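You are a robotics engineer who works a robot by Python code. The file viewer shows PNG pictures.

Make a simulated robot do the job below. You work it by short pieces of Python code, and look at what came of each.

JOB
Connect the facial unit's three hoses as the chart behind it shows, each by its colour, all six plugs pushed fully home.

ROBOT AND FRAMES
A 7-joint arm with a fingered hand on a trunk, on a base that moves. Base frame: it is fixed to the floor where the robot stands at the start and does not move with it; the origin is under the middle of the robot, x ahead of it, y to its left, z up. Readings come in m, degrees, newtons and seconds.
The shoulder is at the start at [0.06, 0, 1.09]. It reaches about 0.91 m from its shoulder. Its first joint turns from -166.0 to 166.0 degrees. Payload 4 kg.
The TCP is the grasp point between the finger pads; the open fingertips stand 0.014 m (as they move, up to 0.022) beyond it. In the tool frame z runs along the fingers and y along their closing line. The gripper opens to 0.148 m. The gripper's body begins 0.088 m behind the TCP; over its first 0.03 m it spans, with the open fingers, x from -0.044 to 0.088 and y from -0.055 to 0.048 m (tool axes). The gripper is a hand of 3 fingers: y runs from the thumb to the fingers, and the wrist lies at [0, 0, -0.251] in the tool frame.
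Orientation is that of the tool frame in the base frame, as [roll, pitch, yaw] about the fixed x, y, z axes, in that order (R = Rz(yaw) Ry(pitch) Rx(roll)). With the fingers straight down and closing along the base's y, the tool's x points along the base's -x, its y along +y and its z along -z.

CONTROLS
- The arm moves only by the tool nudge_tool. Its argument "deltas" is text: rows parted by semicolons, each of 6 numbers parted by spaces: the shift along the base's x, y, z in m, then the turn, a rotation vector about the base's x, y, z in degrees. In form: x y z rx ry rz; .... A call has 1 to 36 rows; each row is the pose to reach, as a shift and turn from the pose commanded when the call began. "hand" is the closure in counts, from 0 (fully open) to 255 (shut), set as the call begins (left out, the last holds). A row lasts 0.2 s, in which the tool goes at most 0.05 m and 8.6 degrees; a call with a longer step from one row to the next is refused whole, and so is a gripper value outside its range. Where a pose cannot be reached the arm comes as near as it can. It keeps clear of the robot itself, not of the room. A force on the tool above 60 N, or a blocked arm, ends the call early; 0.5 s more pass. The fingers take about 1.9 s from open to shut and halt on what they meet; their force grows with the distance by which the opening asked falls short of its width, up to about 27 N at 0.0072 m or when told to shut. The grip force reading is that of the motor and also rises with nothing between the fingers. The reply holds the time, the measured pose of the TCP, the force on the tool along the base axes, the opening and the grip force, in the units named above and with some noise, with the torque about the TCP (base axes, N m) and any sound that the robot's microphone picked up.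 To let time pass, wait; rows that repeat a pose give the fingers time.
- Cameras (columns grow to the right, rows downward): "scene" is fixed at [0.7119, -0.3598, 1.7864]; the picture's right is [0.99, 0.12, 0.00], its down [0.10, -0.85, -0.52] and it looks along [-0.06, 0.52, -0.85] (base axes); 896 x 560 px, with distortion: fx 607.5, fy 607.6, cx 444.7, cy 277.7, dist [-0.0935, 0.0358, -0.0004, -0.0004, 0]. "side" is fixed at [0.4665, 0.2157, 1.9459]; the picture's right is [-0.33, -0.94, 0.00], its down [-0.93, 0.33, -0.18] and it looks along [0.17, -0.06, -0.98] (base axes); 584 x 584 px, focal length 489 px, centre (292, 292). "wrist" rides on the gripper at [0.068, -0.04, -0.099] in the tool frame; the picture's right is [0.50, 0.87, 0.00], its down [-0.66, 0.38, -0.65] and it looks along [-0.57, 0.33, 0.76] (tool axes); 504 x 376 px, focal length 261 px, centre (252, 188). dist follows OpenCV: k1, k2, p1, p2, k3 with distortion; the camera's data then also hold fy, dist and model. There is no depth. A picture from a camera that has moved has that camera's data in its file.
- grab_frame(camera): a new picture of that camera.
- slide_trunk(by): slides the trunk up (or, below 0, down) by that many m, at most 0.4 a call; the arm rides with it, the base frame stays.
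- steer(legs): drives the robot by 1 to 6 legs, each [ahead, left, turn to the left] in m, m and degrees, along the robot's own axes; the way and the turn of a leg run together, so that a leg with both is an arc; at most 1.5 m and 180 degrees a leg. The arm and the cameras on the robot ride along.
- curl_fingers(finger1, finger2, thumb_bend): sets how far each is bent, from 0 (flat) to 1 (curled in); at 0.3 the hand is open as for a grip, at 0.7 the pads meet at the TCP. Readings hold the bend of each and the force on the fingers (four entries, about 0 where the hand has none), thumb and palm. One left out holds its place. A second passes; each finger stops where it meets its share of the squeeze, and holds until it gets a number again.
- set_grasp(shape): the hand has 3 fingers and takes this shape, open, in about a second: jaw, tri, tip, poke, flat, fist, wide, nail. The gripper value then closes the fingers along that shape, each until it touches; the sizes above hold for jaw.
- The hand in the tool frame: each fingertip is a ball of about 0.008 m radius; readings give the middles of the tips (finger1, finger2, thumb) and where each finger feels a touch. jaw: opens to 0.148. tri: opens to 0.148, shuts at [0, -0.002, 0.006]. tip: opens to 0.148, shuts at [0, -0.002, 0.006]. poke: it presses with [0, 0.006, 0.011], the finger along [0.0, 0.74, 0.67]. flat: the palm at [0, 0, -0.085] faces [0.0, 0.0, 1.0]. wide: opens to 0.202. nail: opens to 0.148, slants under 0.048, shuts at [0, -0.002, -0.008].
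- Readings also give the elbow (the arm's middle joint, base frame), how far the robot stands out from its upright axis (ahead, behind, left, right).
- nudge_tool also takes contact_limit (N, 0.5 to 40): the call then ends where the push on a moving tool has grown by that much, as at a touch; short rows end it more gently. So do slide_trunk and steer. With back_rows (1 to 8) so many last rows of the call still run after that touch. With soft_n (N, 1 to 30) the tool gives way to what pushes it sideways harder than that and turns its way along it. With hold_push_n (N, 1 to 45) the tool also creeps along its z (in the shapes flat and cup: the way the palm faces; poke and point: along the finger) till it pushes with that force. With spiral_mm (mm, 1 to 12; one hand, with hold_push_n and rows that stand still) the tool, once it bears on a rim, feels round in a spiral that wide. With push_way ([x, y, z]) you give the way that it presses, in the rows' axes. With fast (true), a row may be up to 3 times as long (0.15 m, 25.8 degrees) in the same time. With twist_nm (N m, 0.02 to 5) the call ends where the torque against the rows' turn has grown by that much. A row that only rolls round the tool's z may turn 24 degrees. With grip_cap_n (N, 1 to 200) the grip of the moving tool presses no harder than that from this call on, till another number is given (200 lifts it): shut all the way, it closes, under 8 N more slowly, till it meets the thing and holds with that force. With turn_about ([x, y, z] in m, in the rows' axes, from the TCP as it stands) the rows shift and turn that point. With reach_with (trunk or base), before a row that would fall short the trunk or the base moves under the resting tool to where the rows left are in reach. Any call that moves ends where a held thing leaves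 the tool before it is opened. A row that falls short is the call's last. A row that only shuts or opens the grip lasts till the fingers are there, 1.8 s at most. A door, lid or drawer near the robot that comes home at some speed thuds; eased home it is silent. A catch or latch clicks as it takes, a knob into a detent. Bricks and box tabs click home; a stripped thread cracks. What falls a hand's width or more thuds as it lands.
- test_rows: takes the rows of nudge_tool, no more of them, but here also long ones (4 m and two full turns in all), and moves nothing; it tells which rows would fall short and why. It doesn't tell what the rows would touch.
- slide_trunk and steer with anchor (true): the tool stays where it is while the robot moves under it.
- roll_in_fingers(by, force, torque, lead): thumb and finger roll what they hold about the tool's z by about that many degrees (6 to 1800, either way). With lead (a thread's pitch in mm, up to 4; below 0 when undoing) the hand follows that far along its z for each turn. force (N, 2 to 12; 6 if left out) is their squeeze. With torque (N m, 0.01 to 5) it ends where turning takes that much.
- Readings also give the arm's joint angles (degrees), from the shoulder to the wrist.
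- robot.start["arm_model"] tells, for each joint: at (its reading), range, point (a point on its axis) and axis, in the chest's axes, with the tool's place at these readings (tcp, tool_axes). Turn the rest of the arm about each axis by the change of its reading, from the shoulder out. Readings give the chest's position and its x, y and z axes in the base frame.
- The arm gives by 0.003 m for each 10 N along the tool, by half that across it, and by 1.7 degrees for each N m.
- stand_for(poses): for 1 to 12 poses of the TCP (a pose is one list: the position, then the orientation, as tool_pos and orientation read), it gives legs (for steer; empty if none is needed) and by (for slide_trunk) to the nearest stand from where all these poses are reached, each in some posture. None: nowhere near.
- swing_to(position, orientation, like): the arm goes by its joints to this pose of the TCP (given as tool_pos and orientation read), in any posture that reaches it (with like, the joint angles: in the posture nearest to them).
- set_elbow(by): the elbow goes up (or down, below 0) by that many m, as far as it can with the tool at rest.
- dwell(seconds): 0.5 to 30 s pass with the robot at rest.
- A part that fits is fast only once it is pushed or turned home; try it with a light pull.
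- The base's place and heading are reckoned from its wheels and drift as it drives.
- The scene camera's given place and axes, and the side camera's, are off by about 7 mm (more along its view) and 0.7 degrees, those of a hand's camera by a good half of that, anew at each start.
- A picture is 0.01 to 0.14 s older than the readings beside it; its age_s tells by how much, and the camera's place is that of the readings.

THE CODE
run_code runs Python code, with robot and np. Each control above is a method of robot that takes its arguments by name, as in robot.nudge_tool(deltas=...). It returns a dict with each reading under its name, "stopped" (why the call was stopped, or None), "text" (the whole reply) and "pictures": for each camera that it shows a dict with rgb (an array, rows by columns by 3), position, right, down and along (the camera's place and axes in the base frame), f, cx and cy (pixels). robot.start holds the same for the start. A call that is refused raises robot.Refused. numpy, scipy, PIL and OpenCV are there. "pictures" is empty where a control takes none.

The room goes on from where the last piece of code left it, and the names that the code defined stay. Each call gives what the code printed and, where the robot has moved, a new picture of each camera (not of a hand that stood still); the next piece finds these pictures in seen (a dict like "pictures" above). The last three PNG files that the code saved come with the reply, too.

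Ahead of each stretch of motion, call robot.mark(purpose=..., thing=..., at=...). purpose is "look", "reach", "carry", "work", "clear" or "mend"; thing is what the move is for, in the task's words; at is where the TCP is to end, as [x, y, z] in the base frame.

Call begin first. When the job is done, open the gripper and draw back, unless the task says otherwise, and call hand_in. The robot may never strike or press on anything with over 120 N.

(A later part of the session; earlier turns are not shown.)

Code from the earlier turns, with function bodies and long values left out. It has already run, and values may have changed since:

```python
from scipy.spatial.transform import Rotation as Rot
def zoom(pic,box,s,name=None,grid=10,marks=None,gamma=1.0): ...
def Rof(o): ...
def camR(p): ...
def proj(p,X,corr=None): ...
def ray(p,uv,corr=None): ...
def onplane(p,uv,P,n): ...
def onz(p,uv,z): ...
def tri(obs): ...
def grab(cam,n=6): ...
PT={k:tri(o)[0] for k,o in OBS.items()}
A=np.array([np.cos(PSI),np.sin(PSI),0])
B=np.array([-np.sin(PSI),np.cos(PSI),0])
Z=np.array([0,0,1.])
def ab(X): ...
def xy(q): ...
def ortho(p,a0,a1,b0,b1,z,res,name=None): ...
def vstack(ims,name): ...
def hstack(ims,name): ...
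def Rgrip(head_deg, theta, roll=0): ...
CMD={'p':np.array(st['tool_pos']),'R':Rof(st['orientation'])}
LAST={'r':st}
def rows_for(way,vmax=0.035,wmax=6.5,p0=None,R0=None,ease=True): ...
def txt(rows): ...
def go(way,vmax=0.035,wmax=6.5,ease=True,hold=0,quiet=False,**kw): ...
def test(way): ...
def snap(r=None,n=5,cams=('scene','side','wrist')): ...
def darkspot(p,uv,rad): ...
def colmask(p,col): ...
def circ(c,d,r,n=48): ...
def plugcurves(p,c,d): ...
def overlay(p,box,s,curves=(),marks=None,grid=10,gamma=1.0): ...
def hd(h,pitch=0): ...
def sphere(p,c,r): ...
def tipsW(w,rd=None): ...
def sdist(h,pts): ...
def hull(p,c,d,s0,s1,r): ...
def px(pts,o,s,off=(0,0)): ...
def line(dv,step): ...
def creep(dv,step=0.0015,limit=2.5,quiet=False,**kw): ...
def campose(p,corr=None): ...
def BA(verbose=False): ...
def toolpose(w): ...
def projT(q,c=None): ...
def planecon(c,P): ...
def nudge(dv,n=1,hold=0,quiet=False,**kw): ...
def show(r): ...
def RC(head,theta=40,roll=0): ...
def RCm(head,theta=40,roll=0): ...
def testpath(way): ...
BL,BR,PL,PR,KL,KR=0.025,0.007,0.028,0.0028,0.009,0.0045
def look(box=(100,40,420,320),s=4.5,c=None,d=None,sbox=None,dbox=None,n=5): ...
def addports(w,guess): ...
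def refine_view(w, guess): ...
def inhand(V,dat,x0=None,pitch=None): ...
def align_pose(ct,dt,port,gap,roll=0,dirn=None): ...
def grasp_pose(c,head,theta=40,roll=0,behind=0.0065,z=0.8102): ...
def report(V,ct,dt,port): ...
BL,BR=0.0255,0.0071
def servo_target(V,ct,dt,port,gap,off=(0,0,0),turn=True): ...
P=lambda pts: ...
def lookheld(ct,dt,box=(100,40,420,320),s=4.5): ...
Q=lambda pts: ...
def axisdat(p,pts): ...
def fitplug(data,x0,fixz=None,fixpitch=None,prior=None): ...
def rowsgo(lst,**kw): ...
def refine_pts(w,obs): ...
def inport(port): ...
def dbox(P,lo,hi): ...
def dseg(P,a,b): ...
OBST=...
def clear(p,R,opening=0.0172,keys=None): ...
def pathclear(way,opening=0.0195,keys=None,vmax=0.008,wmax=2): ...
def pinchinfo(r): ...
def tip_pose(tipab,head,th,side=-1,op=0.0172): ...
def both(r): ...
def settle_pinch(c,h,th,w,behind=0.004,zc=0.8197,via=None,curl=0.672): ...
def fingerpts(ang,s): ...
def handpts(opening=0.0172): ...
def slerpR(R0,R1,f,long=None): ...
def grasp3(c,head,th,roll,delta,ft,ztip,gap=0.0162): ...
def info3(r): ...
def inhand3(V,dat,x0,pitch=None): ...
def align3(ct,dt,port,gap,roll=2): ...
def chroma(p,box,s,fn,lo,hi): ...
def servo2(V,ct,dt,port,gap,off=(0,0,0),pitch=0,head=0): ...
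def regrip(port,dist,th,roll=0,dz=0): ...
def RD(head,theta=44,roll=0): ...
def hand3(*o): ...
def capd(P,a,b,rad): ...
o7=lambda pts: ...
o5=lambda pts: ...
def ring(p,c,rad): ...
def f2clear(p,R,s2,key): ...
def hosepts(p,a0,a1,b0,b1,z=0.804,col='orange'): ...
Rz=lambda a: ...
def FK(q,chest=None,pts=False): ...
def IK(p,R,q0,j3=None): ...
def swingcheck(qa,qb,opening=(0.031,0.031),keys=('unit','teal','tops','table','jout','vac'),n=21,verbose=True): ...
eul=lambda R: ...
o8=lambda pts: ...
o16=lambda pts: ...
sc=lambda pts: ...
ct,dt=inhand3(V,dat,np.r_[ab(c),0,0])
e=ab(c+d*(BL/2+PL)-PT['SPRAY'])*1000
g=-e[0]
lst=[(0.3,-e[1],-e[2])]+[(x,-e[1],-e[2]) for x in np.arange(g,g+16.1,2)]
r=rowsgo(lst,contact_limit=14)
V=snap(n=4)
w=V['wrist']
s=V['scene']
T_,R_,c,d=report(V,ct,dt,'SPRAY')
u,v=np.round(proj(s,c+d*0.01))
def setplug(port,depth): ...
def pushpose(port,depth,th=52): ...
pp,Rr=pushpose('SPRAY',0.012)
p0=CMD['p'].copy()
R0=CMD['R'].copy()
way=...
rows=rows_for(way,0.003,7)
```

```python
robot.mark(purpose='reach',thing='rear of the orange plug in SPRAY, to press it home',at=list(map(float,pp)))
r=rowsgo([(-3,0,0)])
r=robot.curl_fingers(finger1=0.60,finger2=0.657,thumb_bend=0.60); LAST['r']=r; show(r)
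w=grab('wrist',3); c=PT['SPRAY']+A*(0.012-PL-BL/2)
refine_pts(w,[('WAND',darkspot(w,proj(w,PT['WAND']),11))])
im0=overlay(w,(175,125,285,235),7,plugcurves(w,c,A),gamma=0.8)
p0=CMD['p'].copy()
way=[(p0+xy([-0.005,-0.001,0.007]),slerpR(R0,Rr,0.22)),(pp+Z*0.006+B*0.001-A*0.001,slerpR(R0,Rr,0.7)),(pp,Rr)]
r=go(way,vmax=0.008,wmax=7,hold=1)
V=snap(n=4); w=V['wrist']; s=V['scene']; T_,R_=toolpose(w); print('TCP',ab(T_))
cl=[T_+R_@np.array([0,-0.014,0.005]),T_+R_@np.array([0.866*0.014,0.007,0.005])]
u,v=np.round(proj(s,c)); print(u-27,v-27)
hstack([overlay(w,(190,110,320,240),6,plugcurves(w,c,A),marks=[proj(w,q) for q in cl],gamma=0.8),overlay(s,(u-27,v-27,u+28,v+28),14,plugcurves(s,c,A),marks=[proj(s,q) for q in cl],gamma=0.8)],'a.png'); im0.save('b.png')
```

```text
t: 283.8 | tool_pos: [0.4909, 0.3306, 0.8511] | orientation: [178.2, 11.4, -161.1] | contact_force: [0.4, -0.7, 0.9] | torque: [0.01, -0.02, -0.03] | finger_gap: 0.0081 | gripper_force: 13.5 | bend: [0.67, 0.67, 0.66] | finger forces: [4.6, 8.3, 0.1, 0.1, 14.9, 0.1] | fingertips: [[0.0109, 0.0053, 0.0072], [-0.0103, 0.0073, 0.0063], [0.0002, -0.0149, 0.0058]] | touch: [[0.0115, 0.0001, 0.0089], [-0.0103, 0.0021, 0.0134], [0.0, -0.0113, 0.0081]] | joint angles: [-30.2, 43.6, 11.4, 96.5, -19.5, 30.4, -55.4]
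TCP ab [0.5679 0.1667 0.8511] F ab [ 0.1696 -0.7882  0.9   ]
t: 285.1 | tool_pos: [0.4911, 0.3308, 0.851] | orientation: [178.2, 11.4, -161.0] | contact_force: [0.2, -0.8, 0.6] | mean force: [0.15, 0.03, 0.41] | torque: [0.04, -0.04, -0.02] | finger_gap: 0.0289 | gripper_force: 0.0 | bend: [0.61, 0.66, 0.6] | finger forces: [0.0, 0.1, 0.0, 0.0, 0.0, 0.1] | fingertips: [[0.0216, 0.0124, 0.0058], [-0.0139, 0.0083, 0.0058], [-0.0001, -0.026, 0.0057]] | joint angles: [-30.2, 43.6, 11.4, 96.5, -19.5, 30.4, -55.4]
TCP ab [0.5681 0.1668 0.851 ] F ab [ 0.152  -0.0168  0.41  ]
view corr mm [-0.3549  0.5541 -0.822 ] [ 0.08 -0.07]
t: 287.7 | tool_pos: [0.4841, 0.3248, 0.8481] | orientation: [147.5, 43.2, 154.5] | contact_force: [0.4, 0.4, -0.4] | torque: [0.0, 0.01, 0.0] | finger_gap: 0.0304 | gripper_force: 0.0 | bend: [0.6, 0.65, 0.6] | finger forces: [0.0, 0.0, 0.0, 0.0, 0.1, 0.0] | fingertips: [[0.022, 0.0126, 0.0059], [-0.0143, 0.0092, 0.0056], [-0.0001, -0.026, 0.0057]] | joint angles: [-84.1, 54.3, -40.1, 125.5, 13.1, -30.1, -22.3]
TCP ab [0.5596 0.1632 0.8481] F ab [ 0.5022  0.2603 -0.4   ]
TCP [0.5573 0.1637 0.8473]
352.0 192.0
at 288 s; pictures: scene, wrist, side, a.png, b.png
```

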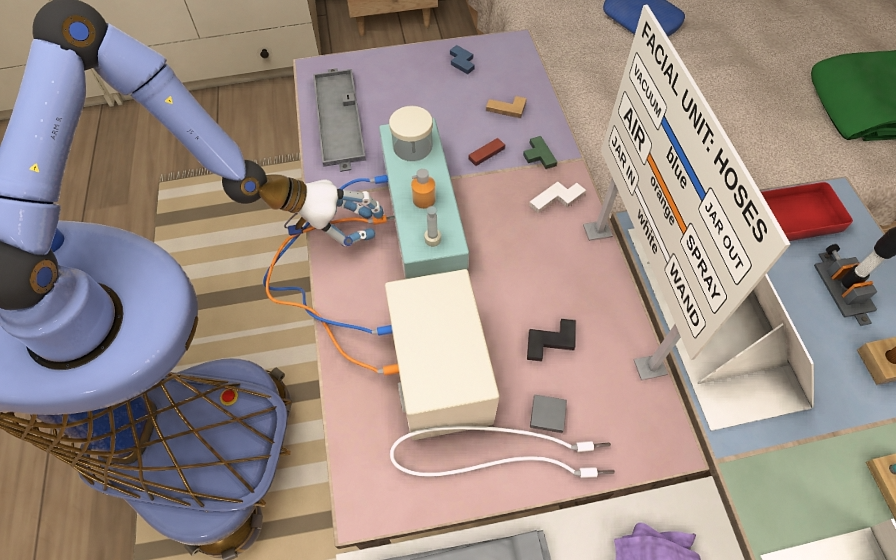

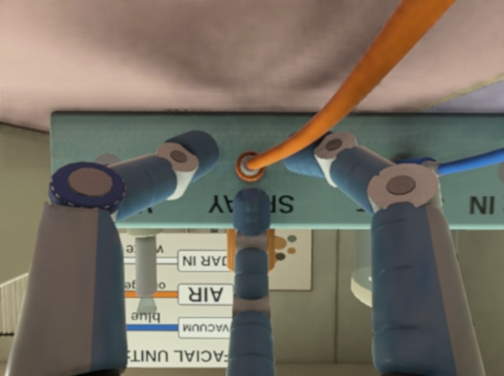

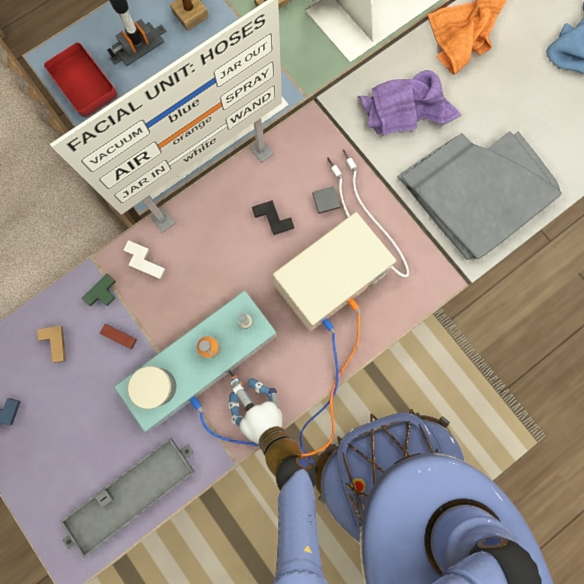

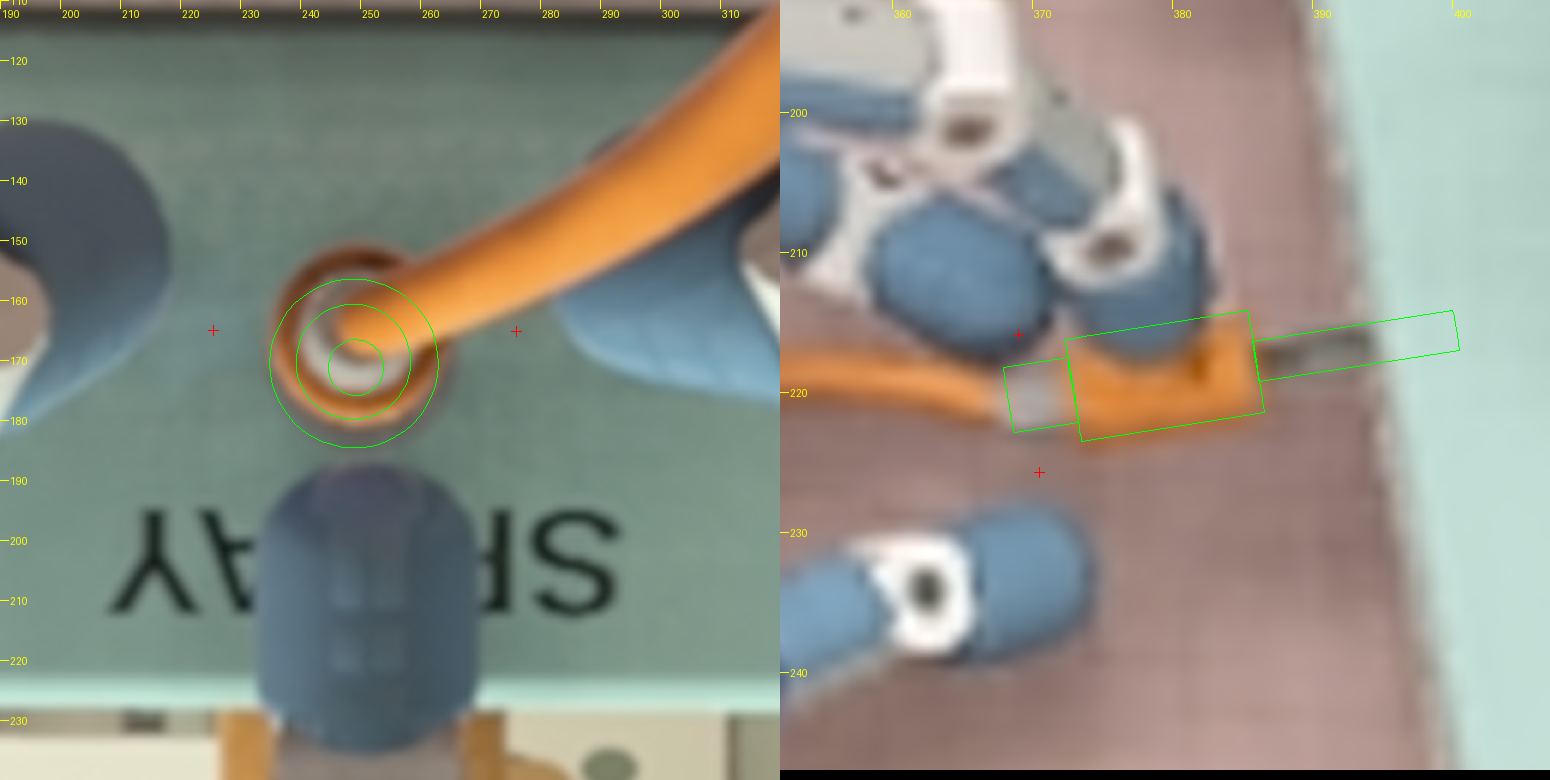

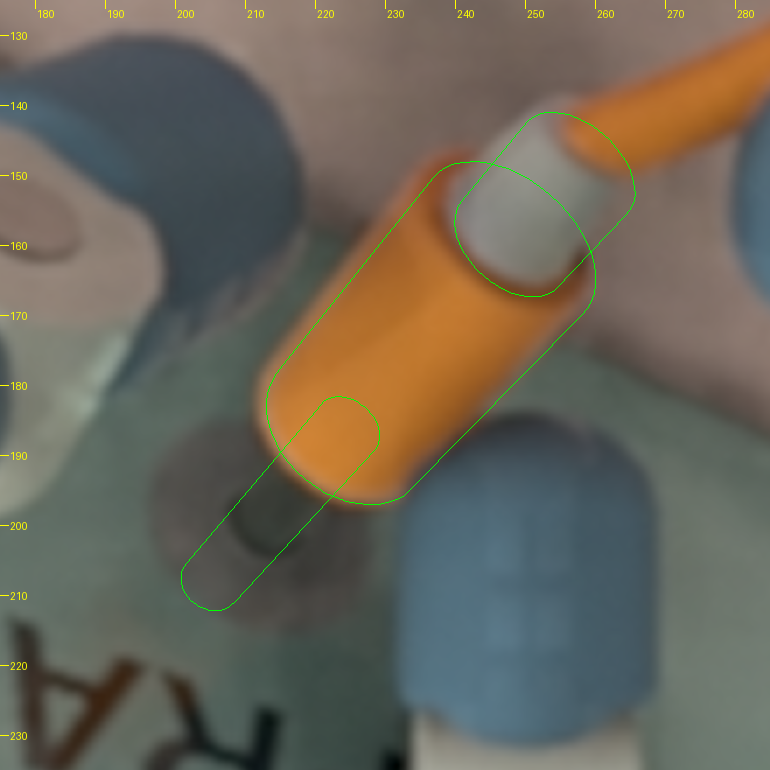

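```python
r=robot.curl_fingers(finger1=0.695,thumb_bend=0.695); LAST['r']=r; show(r)
if min(r['finger forces'][0],r['finger forces'][4])>3:
    robot.mark(purpose='work',thing='press the orange plug home in SPRAY',at=list(map(float,CMD['p']+A*0.016)))
    r=rowsgo([(x,0,0) for x in (2,4,6,8,10,12,14,16,18,19.5,21)],contact_limit=22); info3(r)
V=snap(n=4); w=V['wrist']; s=V['scene']; T_,R_=toolpose(w); print('TCP',ab(T_))
c=PT['SPRAY']+A*(0.028-PL-BL/2); u,v=np.round(proj(s,c)); print(u-27,v-27)
hstack([overlay(w,(190,110,320,240),6,plugcurves(w,c,A),gamma=0.8),overlay(s,(u-27,v-27,u+28,v+28),14,plugcurves(s,c,A),gamma=0.8)],'a.png')
```

```text
t: 289.0 | tool_pos: [0.4826, 0.3251, 0.8483] | orientation: [147.8, 43.1, 154.6] | contact_force: [-2.6, -1.6, 0.3] | mean force: [-1.05, -0.59, -0.09] | torque: [-0.02, 0.02, 0.0] | finger_gap: 0.0054 | gripper_force: 7.1 | bend: [0.67, 0.65, 0.7] | finger forces: [6.3, 0.0, 0.1, 0.0, 7.9, 0.0] | fingertips: [[0.0114, 0.0066, 0.0071], [-0.0143, 0.0092, 0.0056], [-0.0001, -0.0103, 0.0068]] | touch: [[0.0062, 0.0055, 0.0087], -, [-0.0006, -0.0058, 0.009]] | joint angles: [-84.2, 54.3, -40.1, 125.7, 13.1, -30.0, -22.3]
TCP ab [0.5583 0.164  0.8483] F ab [-1.1792 -0.2449 -0.09  ]
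t: 291.5 | tool_pos: [0.4986, 0.3282, 0.8468] | orientation: [148.1, 43.0, 154.9] | contact_force: [-10.9, -6.2, -0.6] | torque: [-0.04, 0.09, -0.04] | finger_gap: 0.0054 | gripper_force: 10.4 | bend: [0.67, 0.65, 0.69] | finger forces: [8.6, 0.0, 0.0, 0.0, 11.8, 0.0] | fingertips: [[0.0114, 0.0066, 0.0071], [-0.0143, 0.0092, 0.0056], [-0.0001, -0.01, 0.0067]] | touch: [[0.0066, 0.0048, 0.0088], -, [-0.0002, -0.0064, 0.0088]] | joint angles: [-81.6, 54.8, -39.7, 122.5, 11.5, -28.3, -22.4] | heard: snap
TCP ab [0.5745 0.1621 0.8468] F ab [-12.2645  -2.614   -0.6   ]
0 tip [0.576  0.1734 0.8372] touch [0.5793 0.1695 0.8387] touch-tip tool [-4.8 -1.8  1.7] up 1.5
1 tip [0.5894 0.1629 0.8566] no touch
2 tip [0.5767 0.1533 0.8388] touch [0.5795 0.1564 0.839 ] touch-tip tool [-0.1  3.6  2.1] up 0.2
TCP [0.574  0.1626 0.8477]
361.0 191.0
at 291 s; pictures: scene, wrist, side, a.png
```

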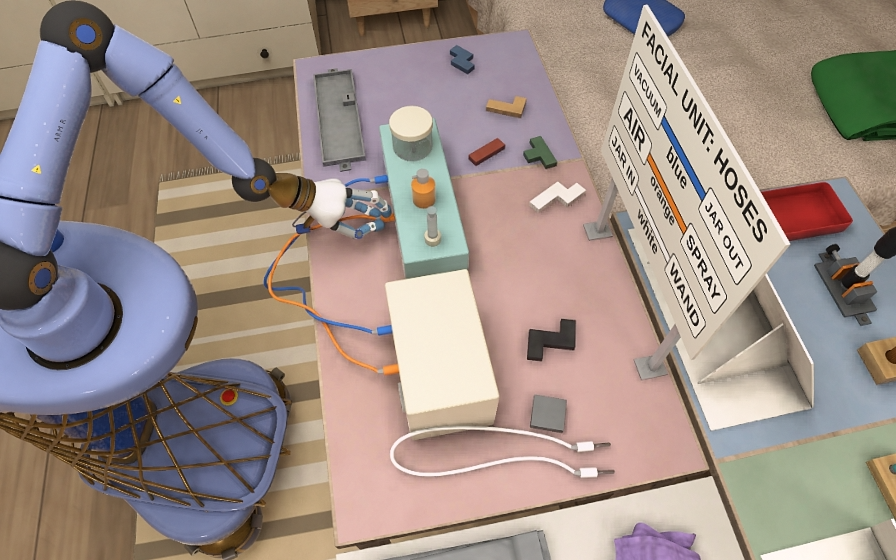

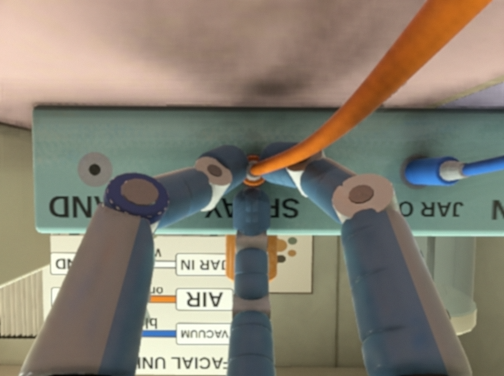

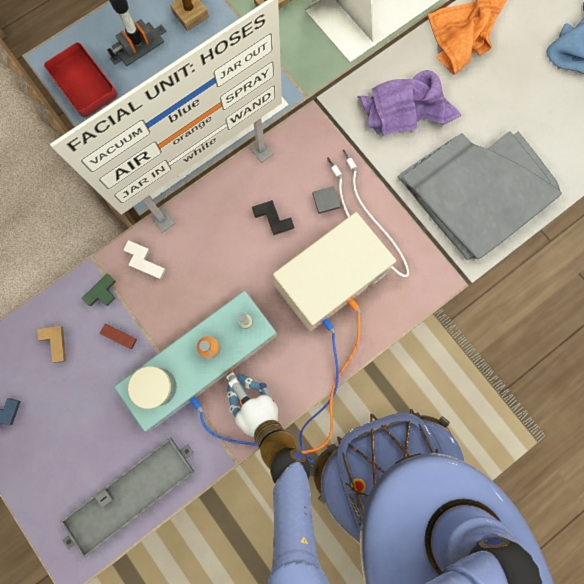

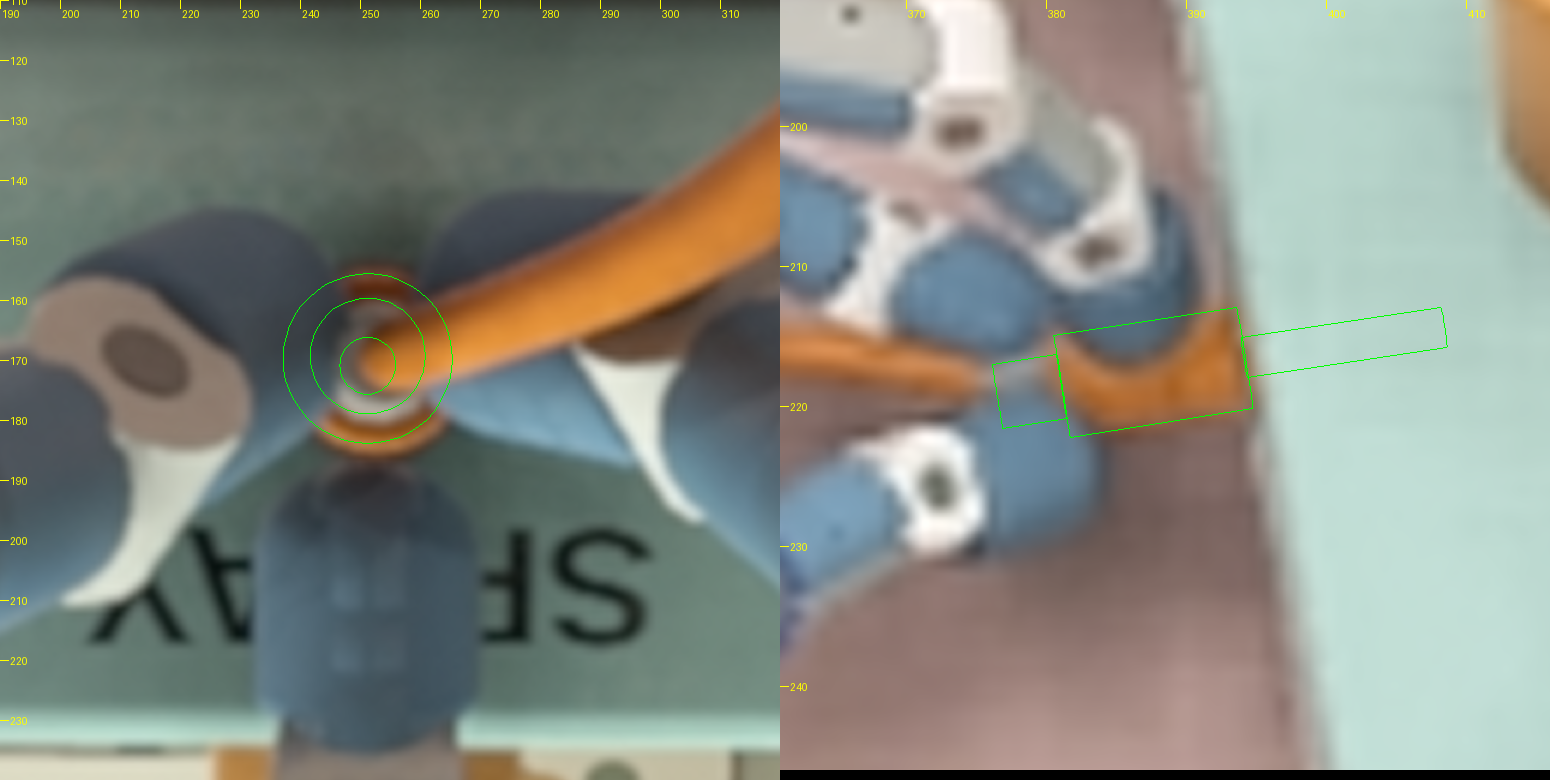

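```python
r=rowsgo([(1.2,0,0),(2.2,0,0),(2.2,0,0)])
robot.mark(purpose='work',thing='light pull on the orange plug in SPRAY',at=list(map(float,CMD['p']-A*0.011)))
r=rowsgo([(-3,0,0),(-6,0,0),(-9,0,0),(-11,0,0),(-11,0,0),(-11,0,0)]); info3(r)
robot.mark(purpose='clear',thing='orange plug in SPRAY',at=list(map(float,CMD['p'])))
r=robot.curl_fingers(finger1=0.60,thumb_bend=0.60); LAST['r']=r; show(r)
V=snap(n=5); w=V['wrist']; s=V['scene']
cj=PT['JOUT']+A*(0.028-PL-BL/2)
overlay(s,(360,165,410,230),14,plugcurves(s,c,A)+plugcurves(s,cj,A),gamma=0.8).save('a.png')
vstack([ortho(V['side'],0.40,0.95,-0.45,-0.05,0.805,0.0005),ortho(V['scene'],0.40,0.95,-0.45,-0.05,0.805,0.0005)],'b.png')
hstack([ortho(V['side'],0.40,0.95,-0.45,-0.05,0.805,0.0005),ortho(V['scene'],0.40,0.95,-0.45,-0.05,0.805,0.0005)],'b.png')
```

```text
t: 292.1 | tool_pos: [0.4988, 0.3283, 0.8471] | orientation: [148.0, 42.9, 154.9] | contact_force: [-13.1, -7.2, 0.5] | torque: [-0.06, 0.13, -0.05] | finger_gap: 0.0054 | gripper_force: 10.9 | bend: [0.67, 0.65, 0.69] | finger forces: [9.1, 0.0, 0.0, 0.0, 13.8, 0.0] | fingertips: [[0.0114, 0.0066, 0.0071], [-0.0143, 0.0092, 0.0056], [-0.0001, -0.01, 0.0067]] | touch: [[0.0073, 0.0049, 0.0095], -, [0.0, -0.0065, 0.0091]] | joint angles: [-81.5, 54.7, -39.7, 122.3, 11.4, -28.0, -22.5]
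TCP ab [0.5747 0.1621 0.8471] F ab [-14.6639  -2.9019   0.5   ]
t: 293.8 | tool_pos: [0.4982, 0.3295, 0.8491] | orientation: [147.4, 43.1, 154.4] | contact_force: [5.1, 0.4, -0.4] | mean force: [3.5, -0.86, 0.0] | torque: [-0.02, -0.01, -0.06] | finger_gap: 0.0051 | gripper_force: 5.3 | bend: [0.68, 0.65, 0.68] | finger forces: [4.1, 0.0, 0.1, 0.1, 5.8, 0.0] | fingertips: [[0.0103, 0.004, 0.0065], [-0.0143, 0.0092, 0.0056], [0.0003, -0.0131, 0.0056]] | touch: [[0.0058, 0.001, 0.0065], -, [0.0014, -0.0069, 0.0069]] | joint angles: [-82.4, 54.8, -39.9, 123.0, 12.3, -29.0, -22.5]
TCP ab [0.5745 0.1634 0.8491] F ab [ 3.0761 -1.878   0.    ]
0 tip [0.5754 0.172  0.8396] touch [0.5769 0.1672 0.8415] touch-tip tool [-4.5 -3.   0. ] up 1.9
1 tip [0.5894 0.1642 0.859 ] no touch
2 tip [0.5747 0.1522 0.8403] touch [0.5771 0.1582 0.8412] touch-tip tool [1.1 6.2 1.3] up 0.9
t: 294.8 | tool_pos: [0.4948, 0.3297, 0.8498] | orientation: [147.5, 43.2, 154.5] | contact_force: [-1.6, -0.3, -0.3] | mean force: [0.8, -0.38, -0.16] | torque: [0.0, 0.02, 0.02] | finger_gap: 0.0316 | gripper_force: 0.2 | bend: [0.6, 0.65, 0.6] | finger forces: [0.0, 0.0, 0.0, 0.1, 0.0, 0.1] | fingertips: [[0.0232, 0.0127, 0.0062], [-0.0143, 0.0092, 0.0056], [0.0002, -0.0268, 0.0062]] | joint angles: [-82.6, 54.6, -39.9, 123.3, 12.3, -28.9, -22.5]
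TCP ab [0.5713 0.1647 0.8498] F ab [ 0.6477 -0.6041 -0.16  ]
at 295 s; pictures: scene, wrist, side, a.png, b.png
```

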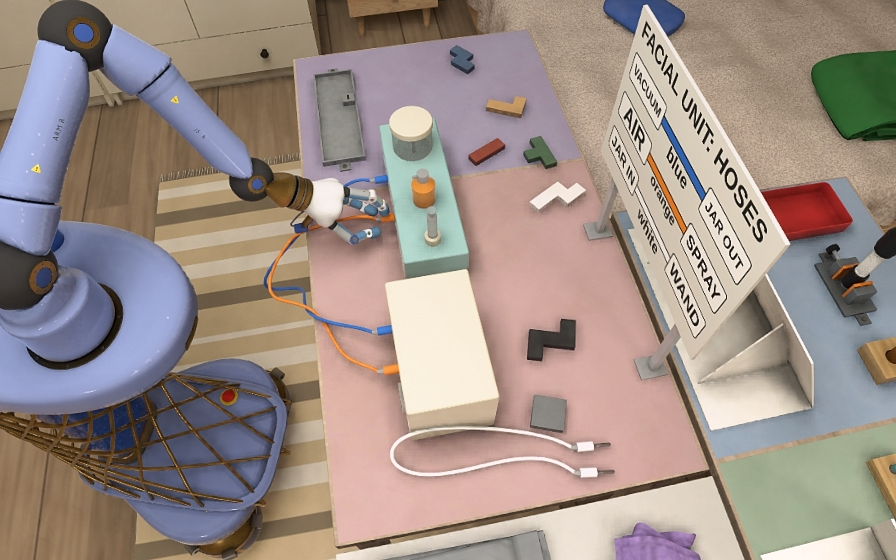

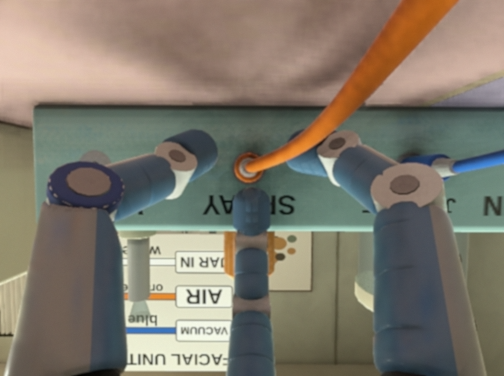

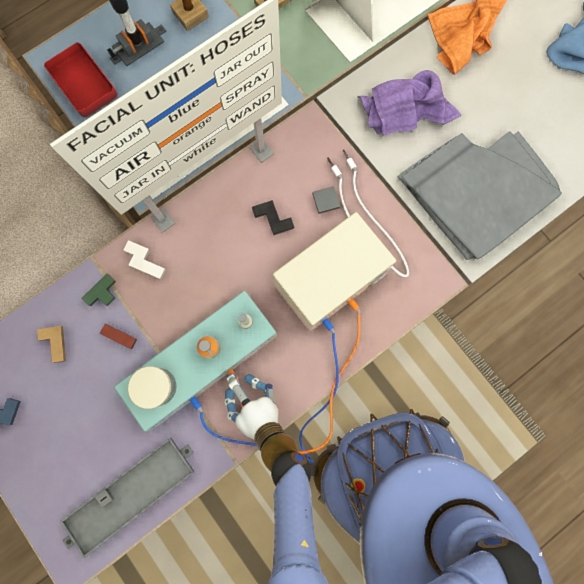

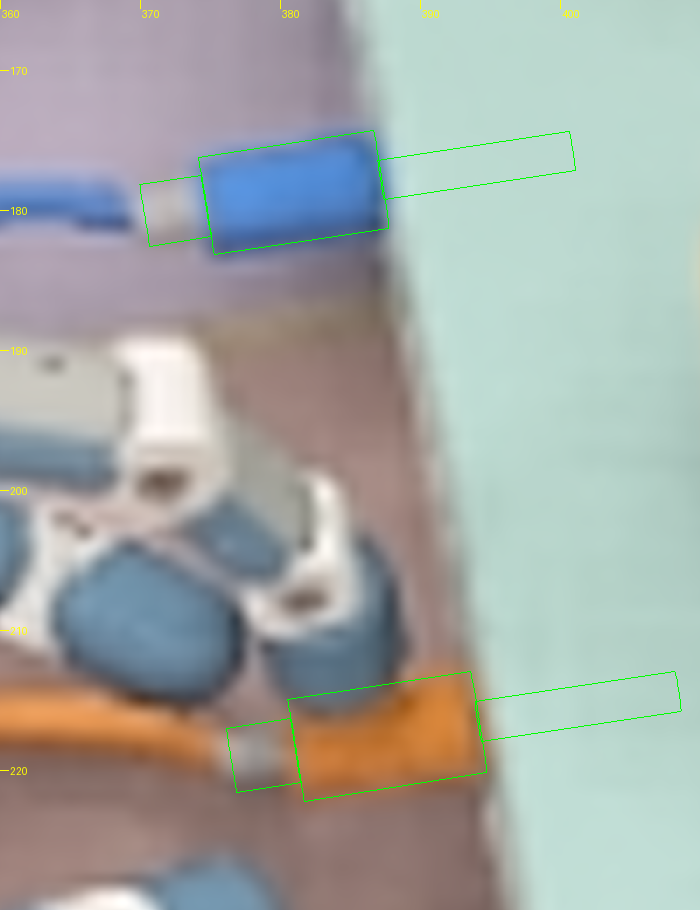

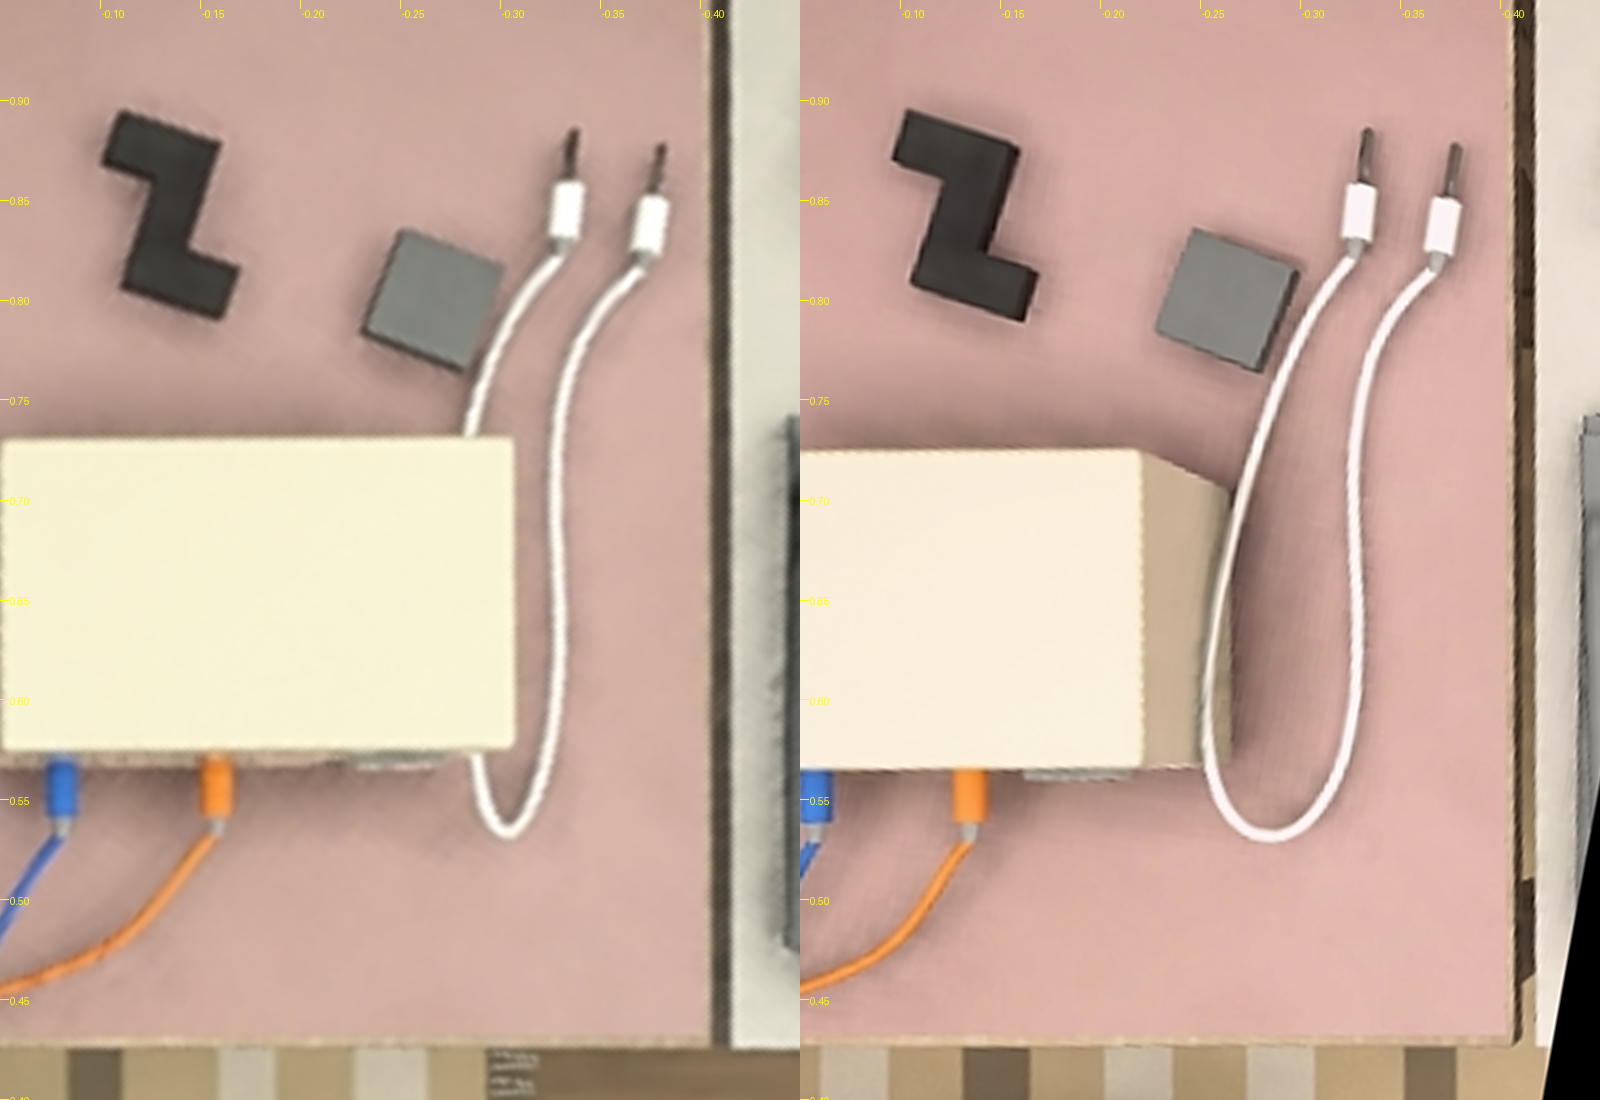

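```python
import time,os,sys
print(os.cpu_count())
for m in ('numba','mujoco','jax','torch'):
    import importlib.util; print(m, importlib.util.find_spec(m) is not None)
S0={k:dict(robot.start['pictures'][k],cam=k) for k in ('scene','side')}
for k in S0: S0[k]['rgbf']=S0[k]['rgb'].astype(np.float32)
vstack([ortho(S0['side'],0.40,0.62,-0.25,0.35,0.804,0.0004),ortho(S0['scene'],0.40,0.62,-0.25,0.35,0.804,0.0004)],'a.png')
hstack([ortho(V['side'],0.25,0.65,-0.2,0.6,0.804,0.0005)],'b.png')
```

```text
2
numba False
mujoco True
jax False
torch False
at 295 s; pictures: a.png, b.png
```

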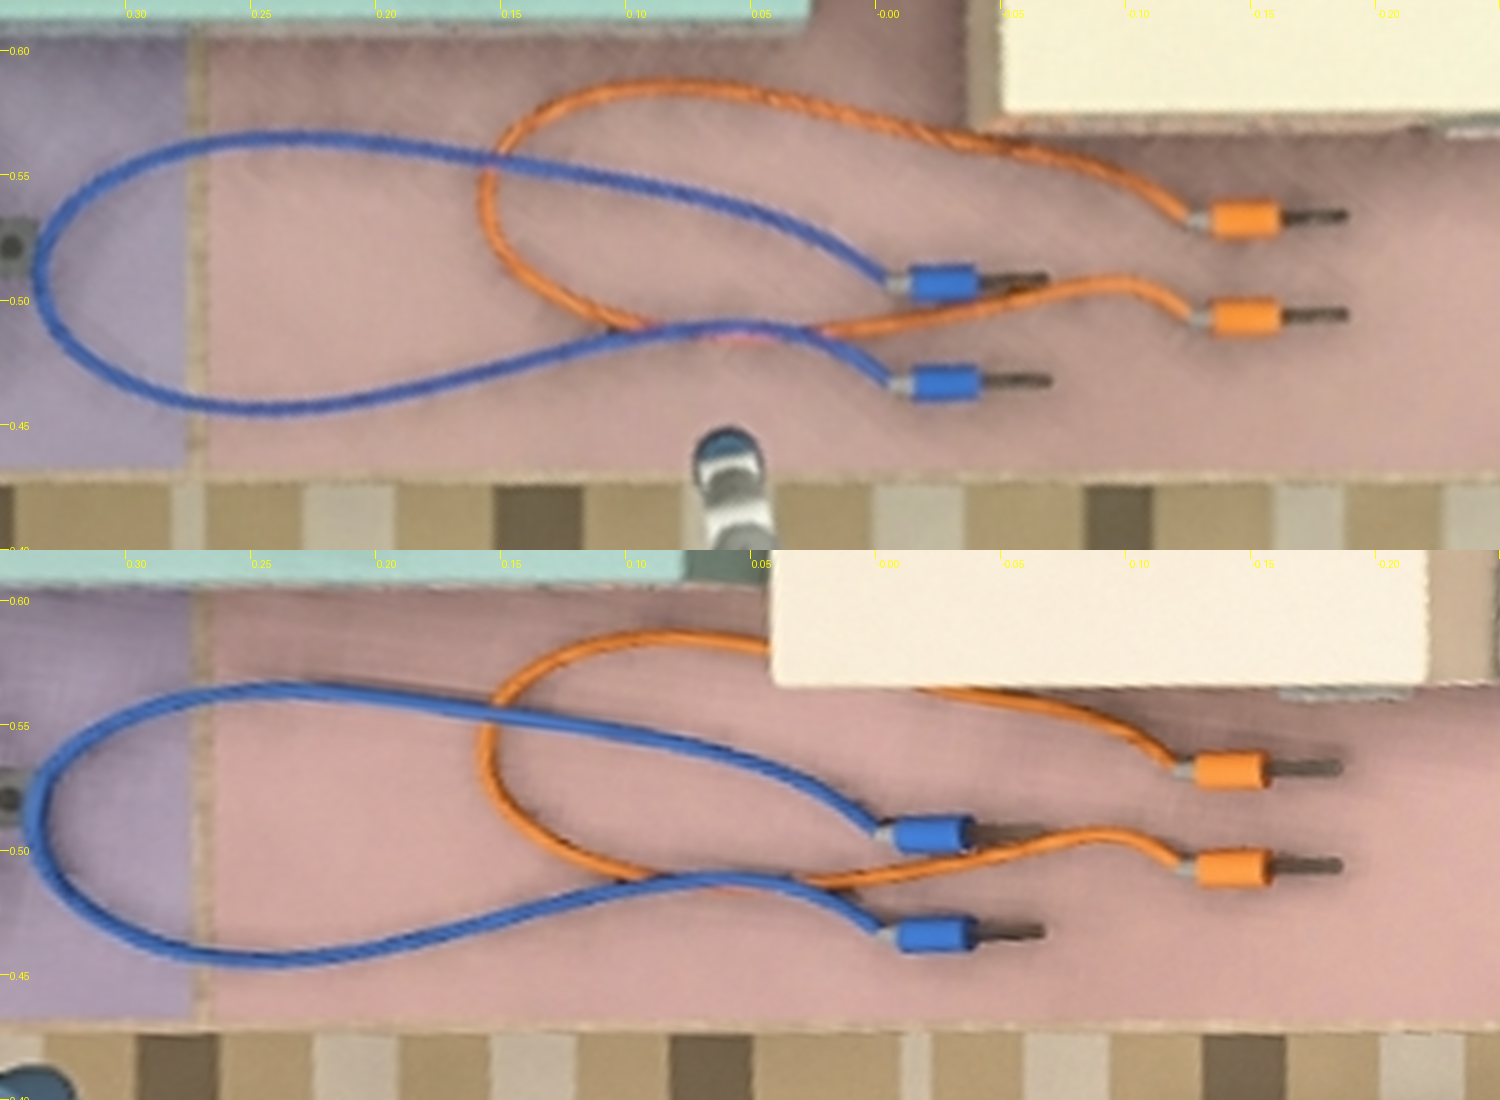

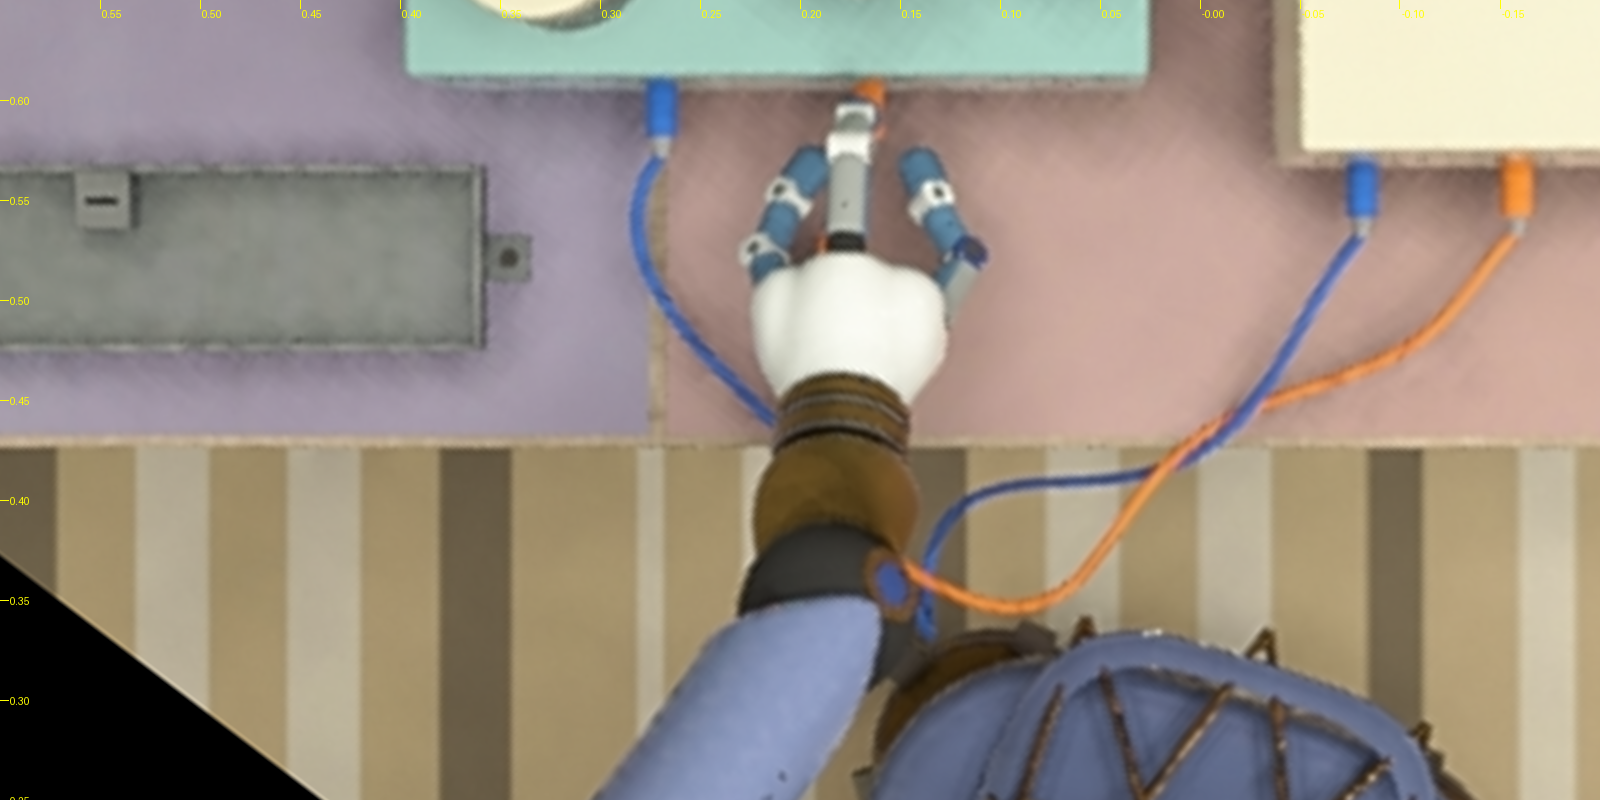

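```python
import inspect
from PIL import Image
for c in ['scene','side','wrist']:
    p=grab(c,3)
    Image.fromarray(p['rgb'].astype(np.uint8)).save(f'/tmp/now_{c}.png')
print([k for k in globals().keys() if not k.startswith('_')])
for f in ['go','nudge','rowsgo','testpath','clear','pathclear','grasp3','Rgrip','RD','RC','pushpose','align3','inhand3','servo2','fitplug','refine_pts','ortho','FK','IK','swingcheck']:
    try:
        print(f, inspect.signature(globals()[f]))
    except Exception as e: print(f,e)
```

```text
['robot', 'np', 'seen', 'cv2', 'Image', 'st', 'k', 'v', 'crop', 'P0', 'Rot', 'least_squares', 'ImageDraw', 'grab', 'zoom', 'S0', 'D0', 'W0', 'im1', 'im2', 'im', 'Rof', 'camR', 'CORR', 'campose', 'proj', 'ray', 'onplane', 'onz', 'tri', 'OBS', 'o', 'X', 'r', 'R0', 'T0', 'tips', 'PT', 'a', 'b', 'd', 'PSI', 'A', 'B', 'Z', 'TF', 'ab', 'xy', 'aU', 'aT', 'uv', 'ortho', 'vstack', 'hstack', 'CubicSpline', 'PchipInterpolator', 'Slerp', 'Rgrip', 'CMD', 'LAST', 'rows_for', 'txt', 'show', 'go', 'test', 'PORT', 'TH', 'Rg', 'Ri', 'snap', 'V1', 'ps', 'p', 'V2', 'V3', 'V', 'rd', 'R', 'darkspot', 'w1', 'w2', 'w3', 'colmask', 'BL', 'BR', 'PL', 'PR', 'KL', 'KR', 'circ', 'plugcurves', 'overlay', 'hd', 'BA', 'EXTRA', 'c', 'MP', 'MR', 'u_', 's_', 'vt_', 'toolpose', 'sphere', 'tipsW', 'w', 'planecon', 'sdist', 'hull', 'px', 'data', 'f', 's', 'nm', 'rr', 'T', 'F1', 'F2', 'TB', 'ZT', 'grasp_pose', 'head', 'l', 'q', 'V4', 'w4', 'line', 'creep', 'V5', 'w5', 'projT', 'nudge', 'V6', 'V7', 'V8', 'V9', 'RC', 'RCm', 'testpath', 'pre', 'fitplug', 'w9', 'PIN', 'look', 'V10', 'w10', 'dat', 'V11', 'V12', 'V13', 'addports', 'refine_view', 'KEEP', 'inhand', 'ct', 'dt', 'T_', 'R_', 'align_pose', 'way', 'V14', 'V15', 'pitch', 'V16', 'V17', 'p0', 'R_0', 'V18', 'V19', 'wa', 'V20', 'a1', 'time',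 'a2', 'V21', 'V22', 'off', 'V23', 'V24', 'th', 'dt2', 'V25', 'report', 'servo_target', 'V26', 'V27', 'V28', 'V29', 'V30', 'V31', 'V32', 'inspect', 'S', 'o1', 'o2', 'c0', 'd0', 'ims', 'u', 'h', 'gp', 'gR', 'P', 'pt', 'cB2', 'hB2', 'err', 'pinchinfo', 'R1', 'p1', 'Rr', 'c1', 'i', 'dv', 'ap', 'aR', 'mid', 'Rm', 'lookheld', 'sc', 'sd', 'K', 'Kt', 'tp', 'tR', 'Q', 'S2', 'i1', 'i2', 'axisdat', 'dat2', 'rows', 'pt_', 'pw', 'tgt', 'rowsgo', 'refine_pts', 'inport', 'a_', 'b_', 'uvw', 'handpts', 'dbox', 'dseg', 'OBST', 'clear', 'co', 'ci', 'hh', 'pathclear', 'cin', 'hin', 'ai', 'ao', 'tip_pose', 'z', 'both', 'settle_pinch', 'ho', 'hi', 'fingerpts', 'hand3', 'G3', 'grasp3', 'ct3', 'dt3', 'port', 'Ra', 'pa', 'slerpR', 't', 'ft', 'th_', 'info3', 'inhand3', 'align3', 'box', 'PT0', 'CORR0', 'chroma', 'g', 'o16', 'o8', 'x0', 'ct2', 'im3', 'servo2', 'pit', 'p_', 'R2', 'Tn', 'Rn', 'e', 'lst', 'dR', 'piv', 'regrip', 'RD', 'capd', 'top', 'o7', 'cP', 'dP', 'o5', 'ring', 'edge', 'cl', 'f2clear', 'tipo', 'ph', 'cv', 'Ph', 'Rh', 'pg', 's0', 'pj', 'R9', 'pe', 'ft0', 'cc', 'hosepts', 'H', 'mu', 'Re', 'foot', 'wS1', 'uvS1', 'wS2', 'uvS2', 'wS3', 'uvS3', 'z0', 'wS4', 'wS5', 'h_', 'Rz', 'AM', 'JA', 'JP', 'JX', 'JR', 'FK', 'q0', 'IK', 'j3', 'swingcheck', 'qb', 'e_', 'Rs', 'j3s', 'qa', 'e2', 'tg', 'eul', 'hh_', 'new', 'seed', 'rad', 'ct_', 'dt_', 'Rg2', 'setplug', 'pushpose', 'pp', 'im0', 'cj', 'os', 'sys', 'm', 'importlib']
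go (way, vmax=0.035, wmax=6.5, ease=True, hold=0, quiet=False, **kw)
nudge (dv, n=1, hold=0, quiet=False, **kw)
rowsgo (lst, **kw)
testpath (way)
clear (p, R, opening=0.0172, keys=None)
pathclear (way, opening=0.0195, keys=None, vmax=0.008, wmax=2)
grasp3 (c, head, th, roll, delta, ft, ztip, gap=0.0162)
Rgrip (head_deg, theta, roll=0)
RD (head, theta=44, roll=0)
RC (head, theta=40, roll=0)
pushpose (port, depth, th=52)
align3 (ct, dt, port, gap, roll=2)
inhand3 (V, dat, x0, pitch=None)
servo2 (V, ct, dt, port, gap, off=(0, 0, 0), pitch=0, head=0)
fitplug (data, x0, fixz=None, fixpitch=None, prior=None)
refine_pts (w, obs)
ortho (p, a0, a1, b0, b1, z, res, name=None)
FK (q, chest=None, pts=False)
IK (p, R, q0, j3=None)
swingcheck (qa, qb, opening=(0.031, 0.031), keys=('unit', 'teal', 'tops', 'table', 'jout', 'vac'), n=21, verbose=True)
at 295 s; pictures: now_scene.png, now_side.png, now_wrist.png
```

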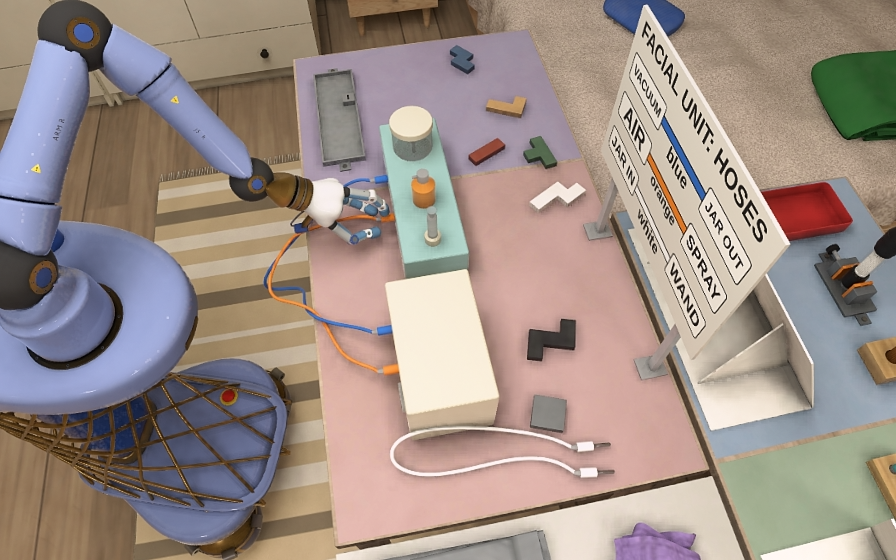

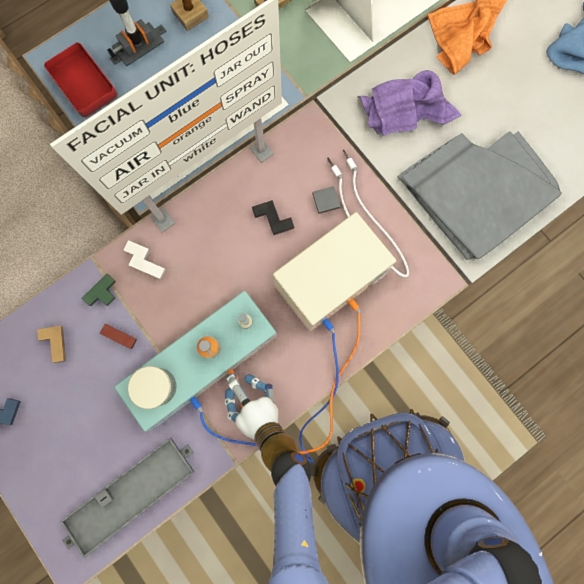

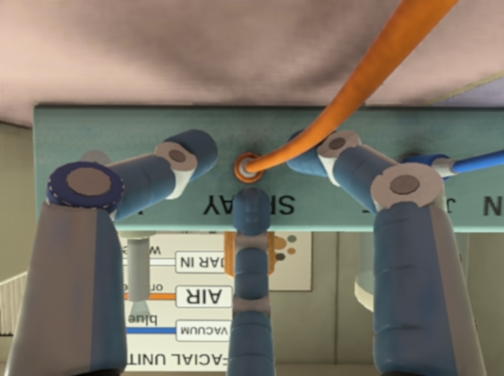

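```python
V=snap(n=5)
im=ortho(V['scene'],0.38,0.95,-0.45,0.45,0.804,0.0007,'a.png')
im=ortho(V['side'],0.38,0.95,-0.45,0.45,0.804,0.0007,'b.png')
print(LAST['r']['text'])
```

```text
t: 294.8
tool_pos: [0.4948, 0.3297, 0.8498]
orientation: [147.5, 43.2, 154.5]
contact_force: [-1.6, -0.3, -0.3]
mean force: [0.8, -0.38, -0.16]
torque: [0.0, 0.02, 0.02]
finger_gap: 0.0316
gripper_force: 0.2
shape: fingers
bend: [0.6, 0.65, 0.6]
finger forces: [0.0, 0.0, 0.0, 0.1, 0.0, 0.1]
fingertips: [[0.0232, 0.0127, 0.0062], [-0.0143, 0.0092, 0.0056], [0.0002, -0.0268, 0.0062]]
joint angles: [-82.6, 54.6, -39.9, 123.3, 12.3, -28.9, -22.5]
elbow: [0.1218, 0.2881, 1.2641]
trunk travel left (down, up): [-0.527, 0.063]
robot x, y, heading: [0.0026, 0.0004, 0.0]
stands out: [0.523, 0.285, 0.376, 0.261]
chest position: [-0.0003, -0.0006, 1.0974]
chest axes: [[1.0, 0.0, 0.0], [0.0, 1.0, -0.0002], [0.0, 0.0002, 1.0]]
at 295 s; pictures: a.png, b.png
```

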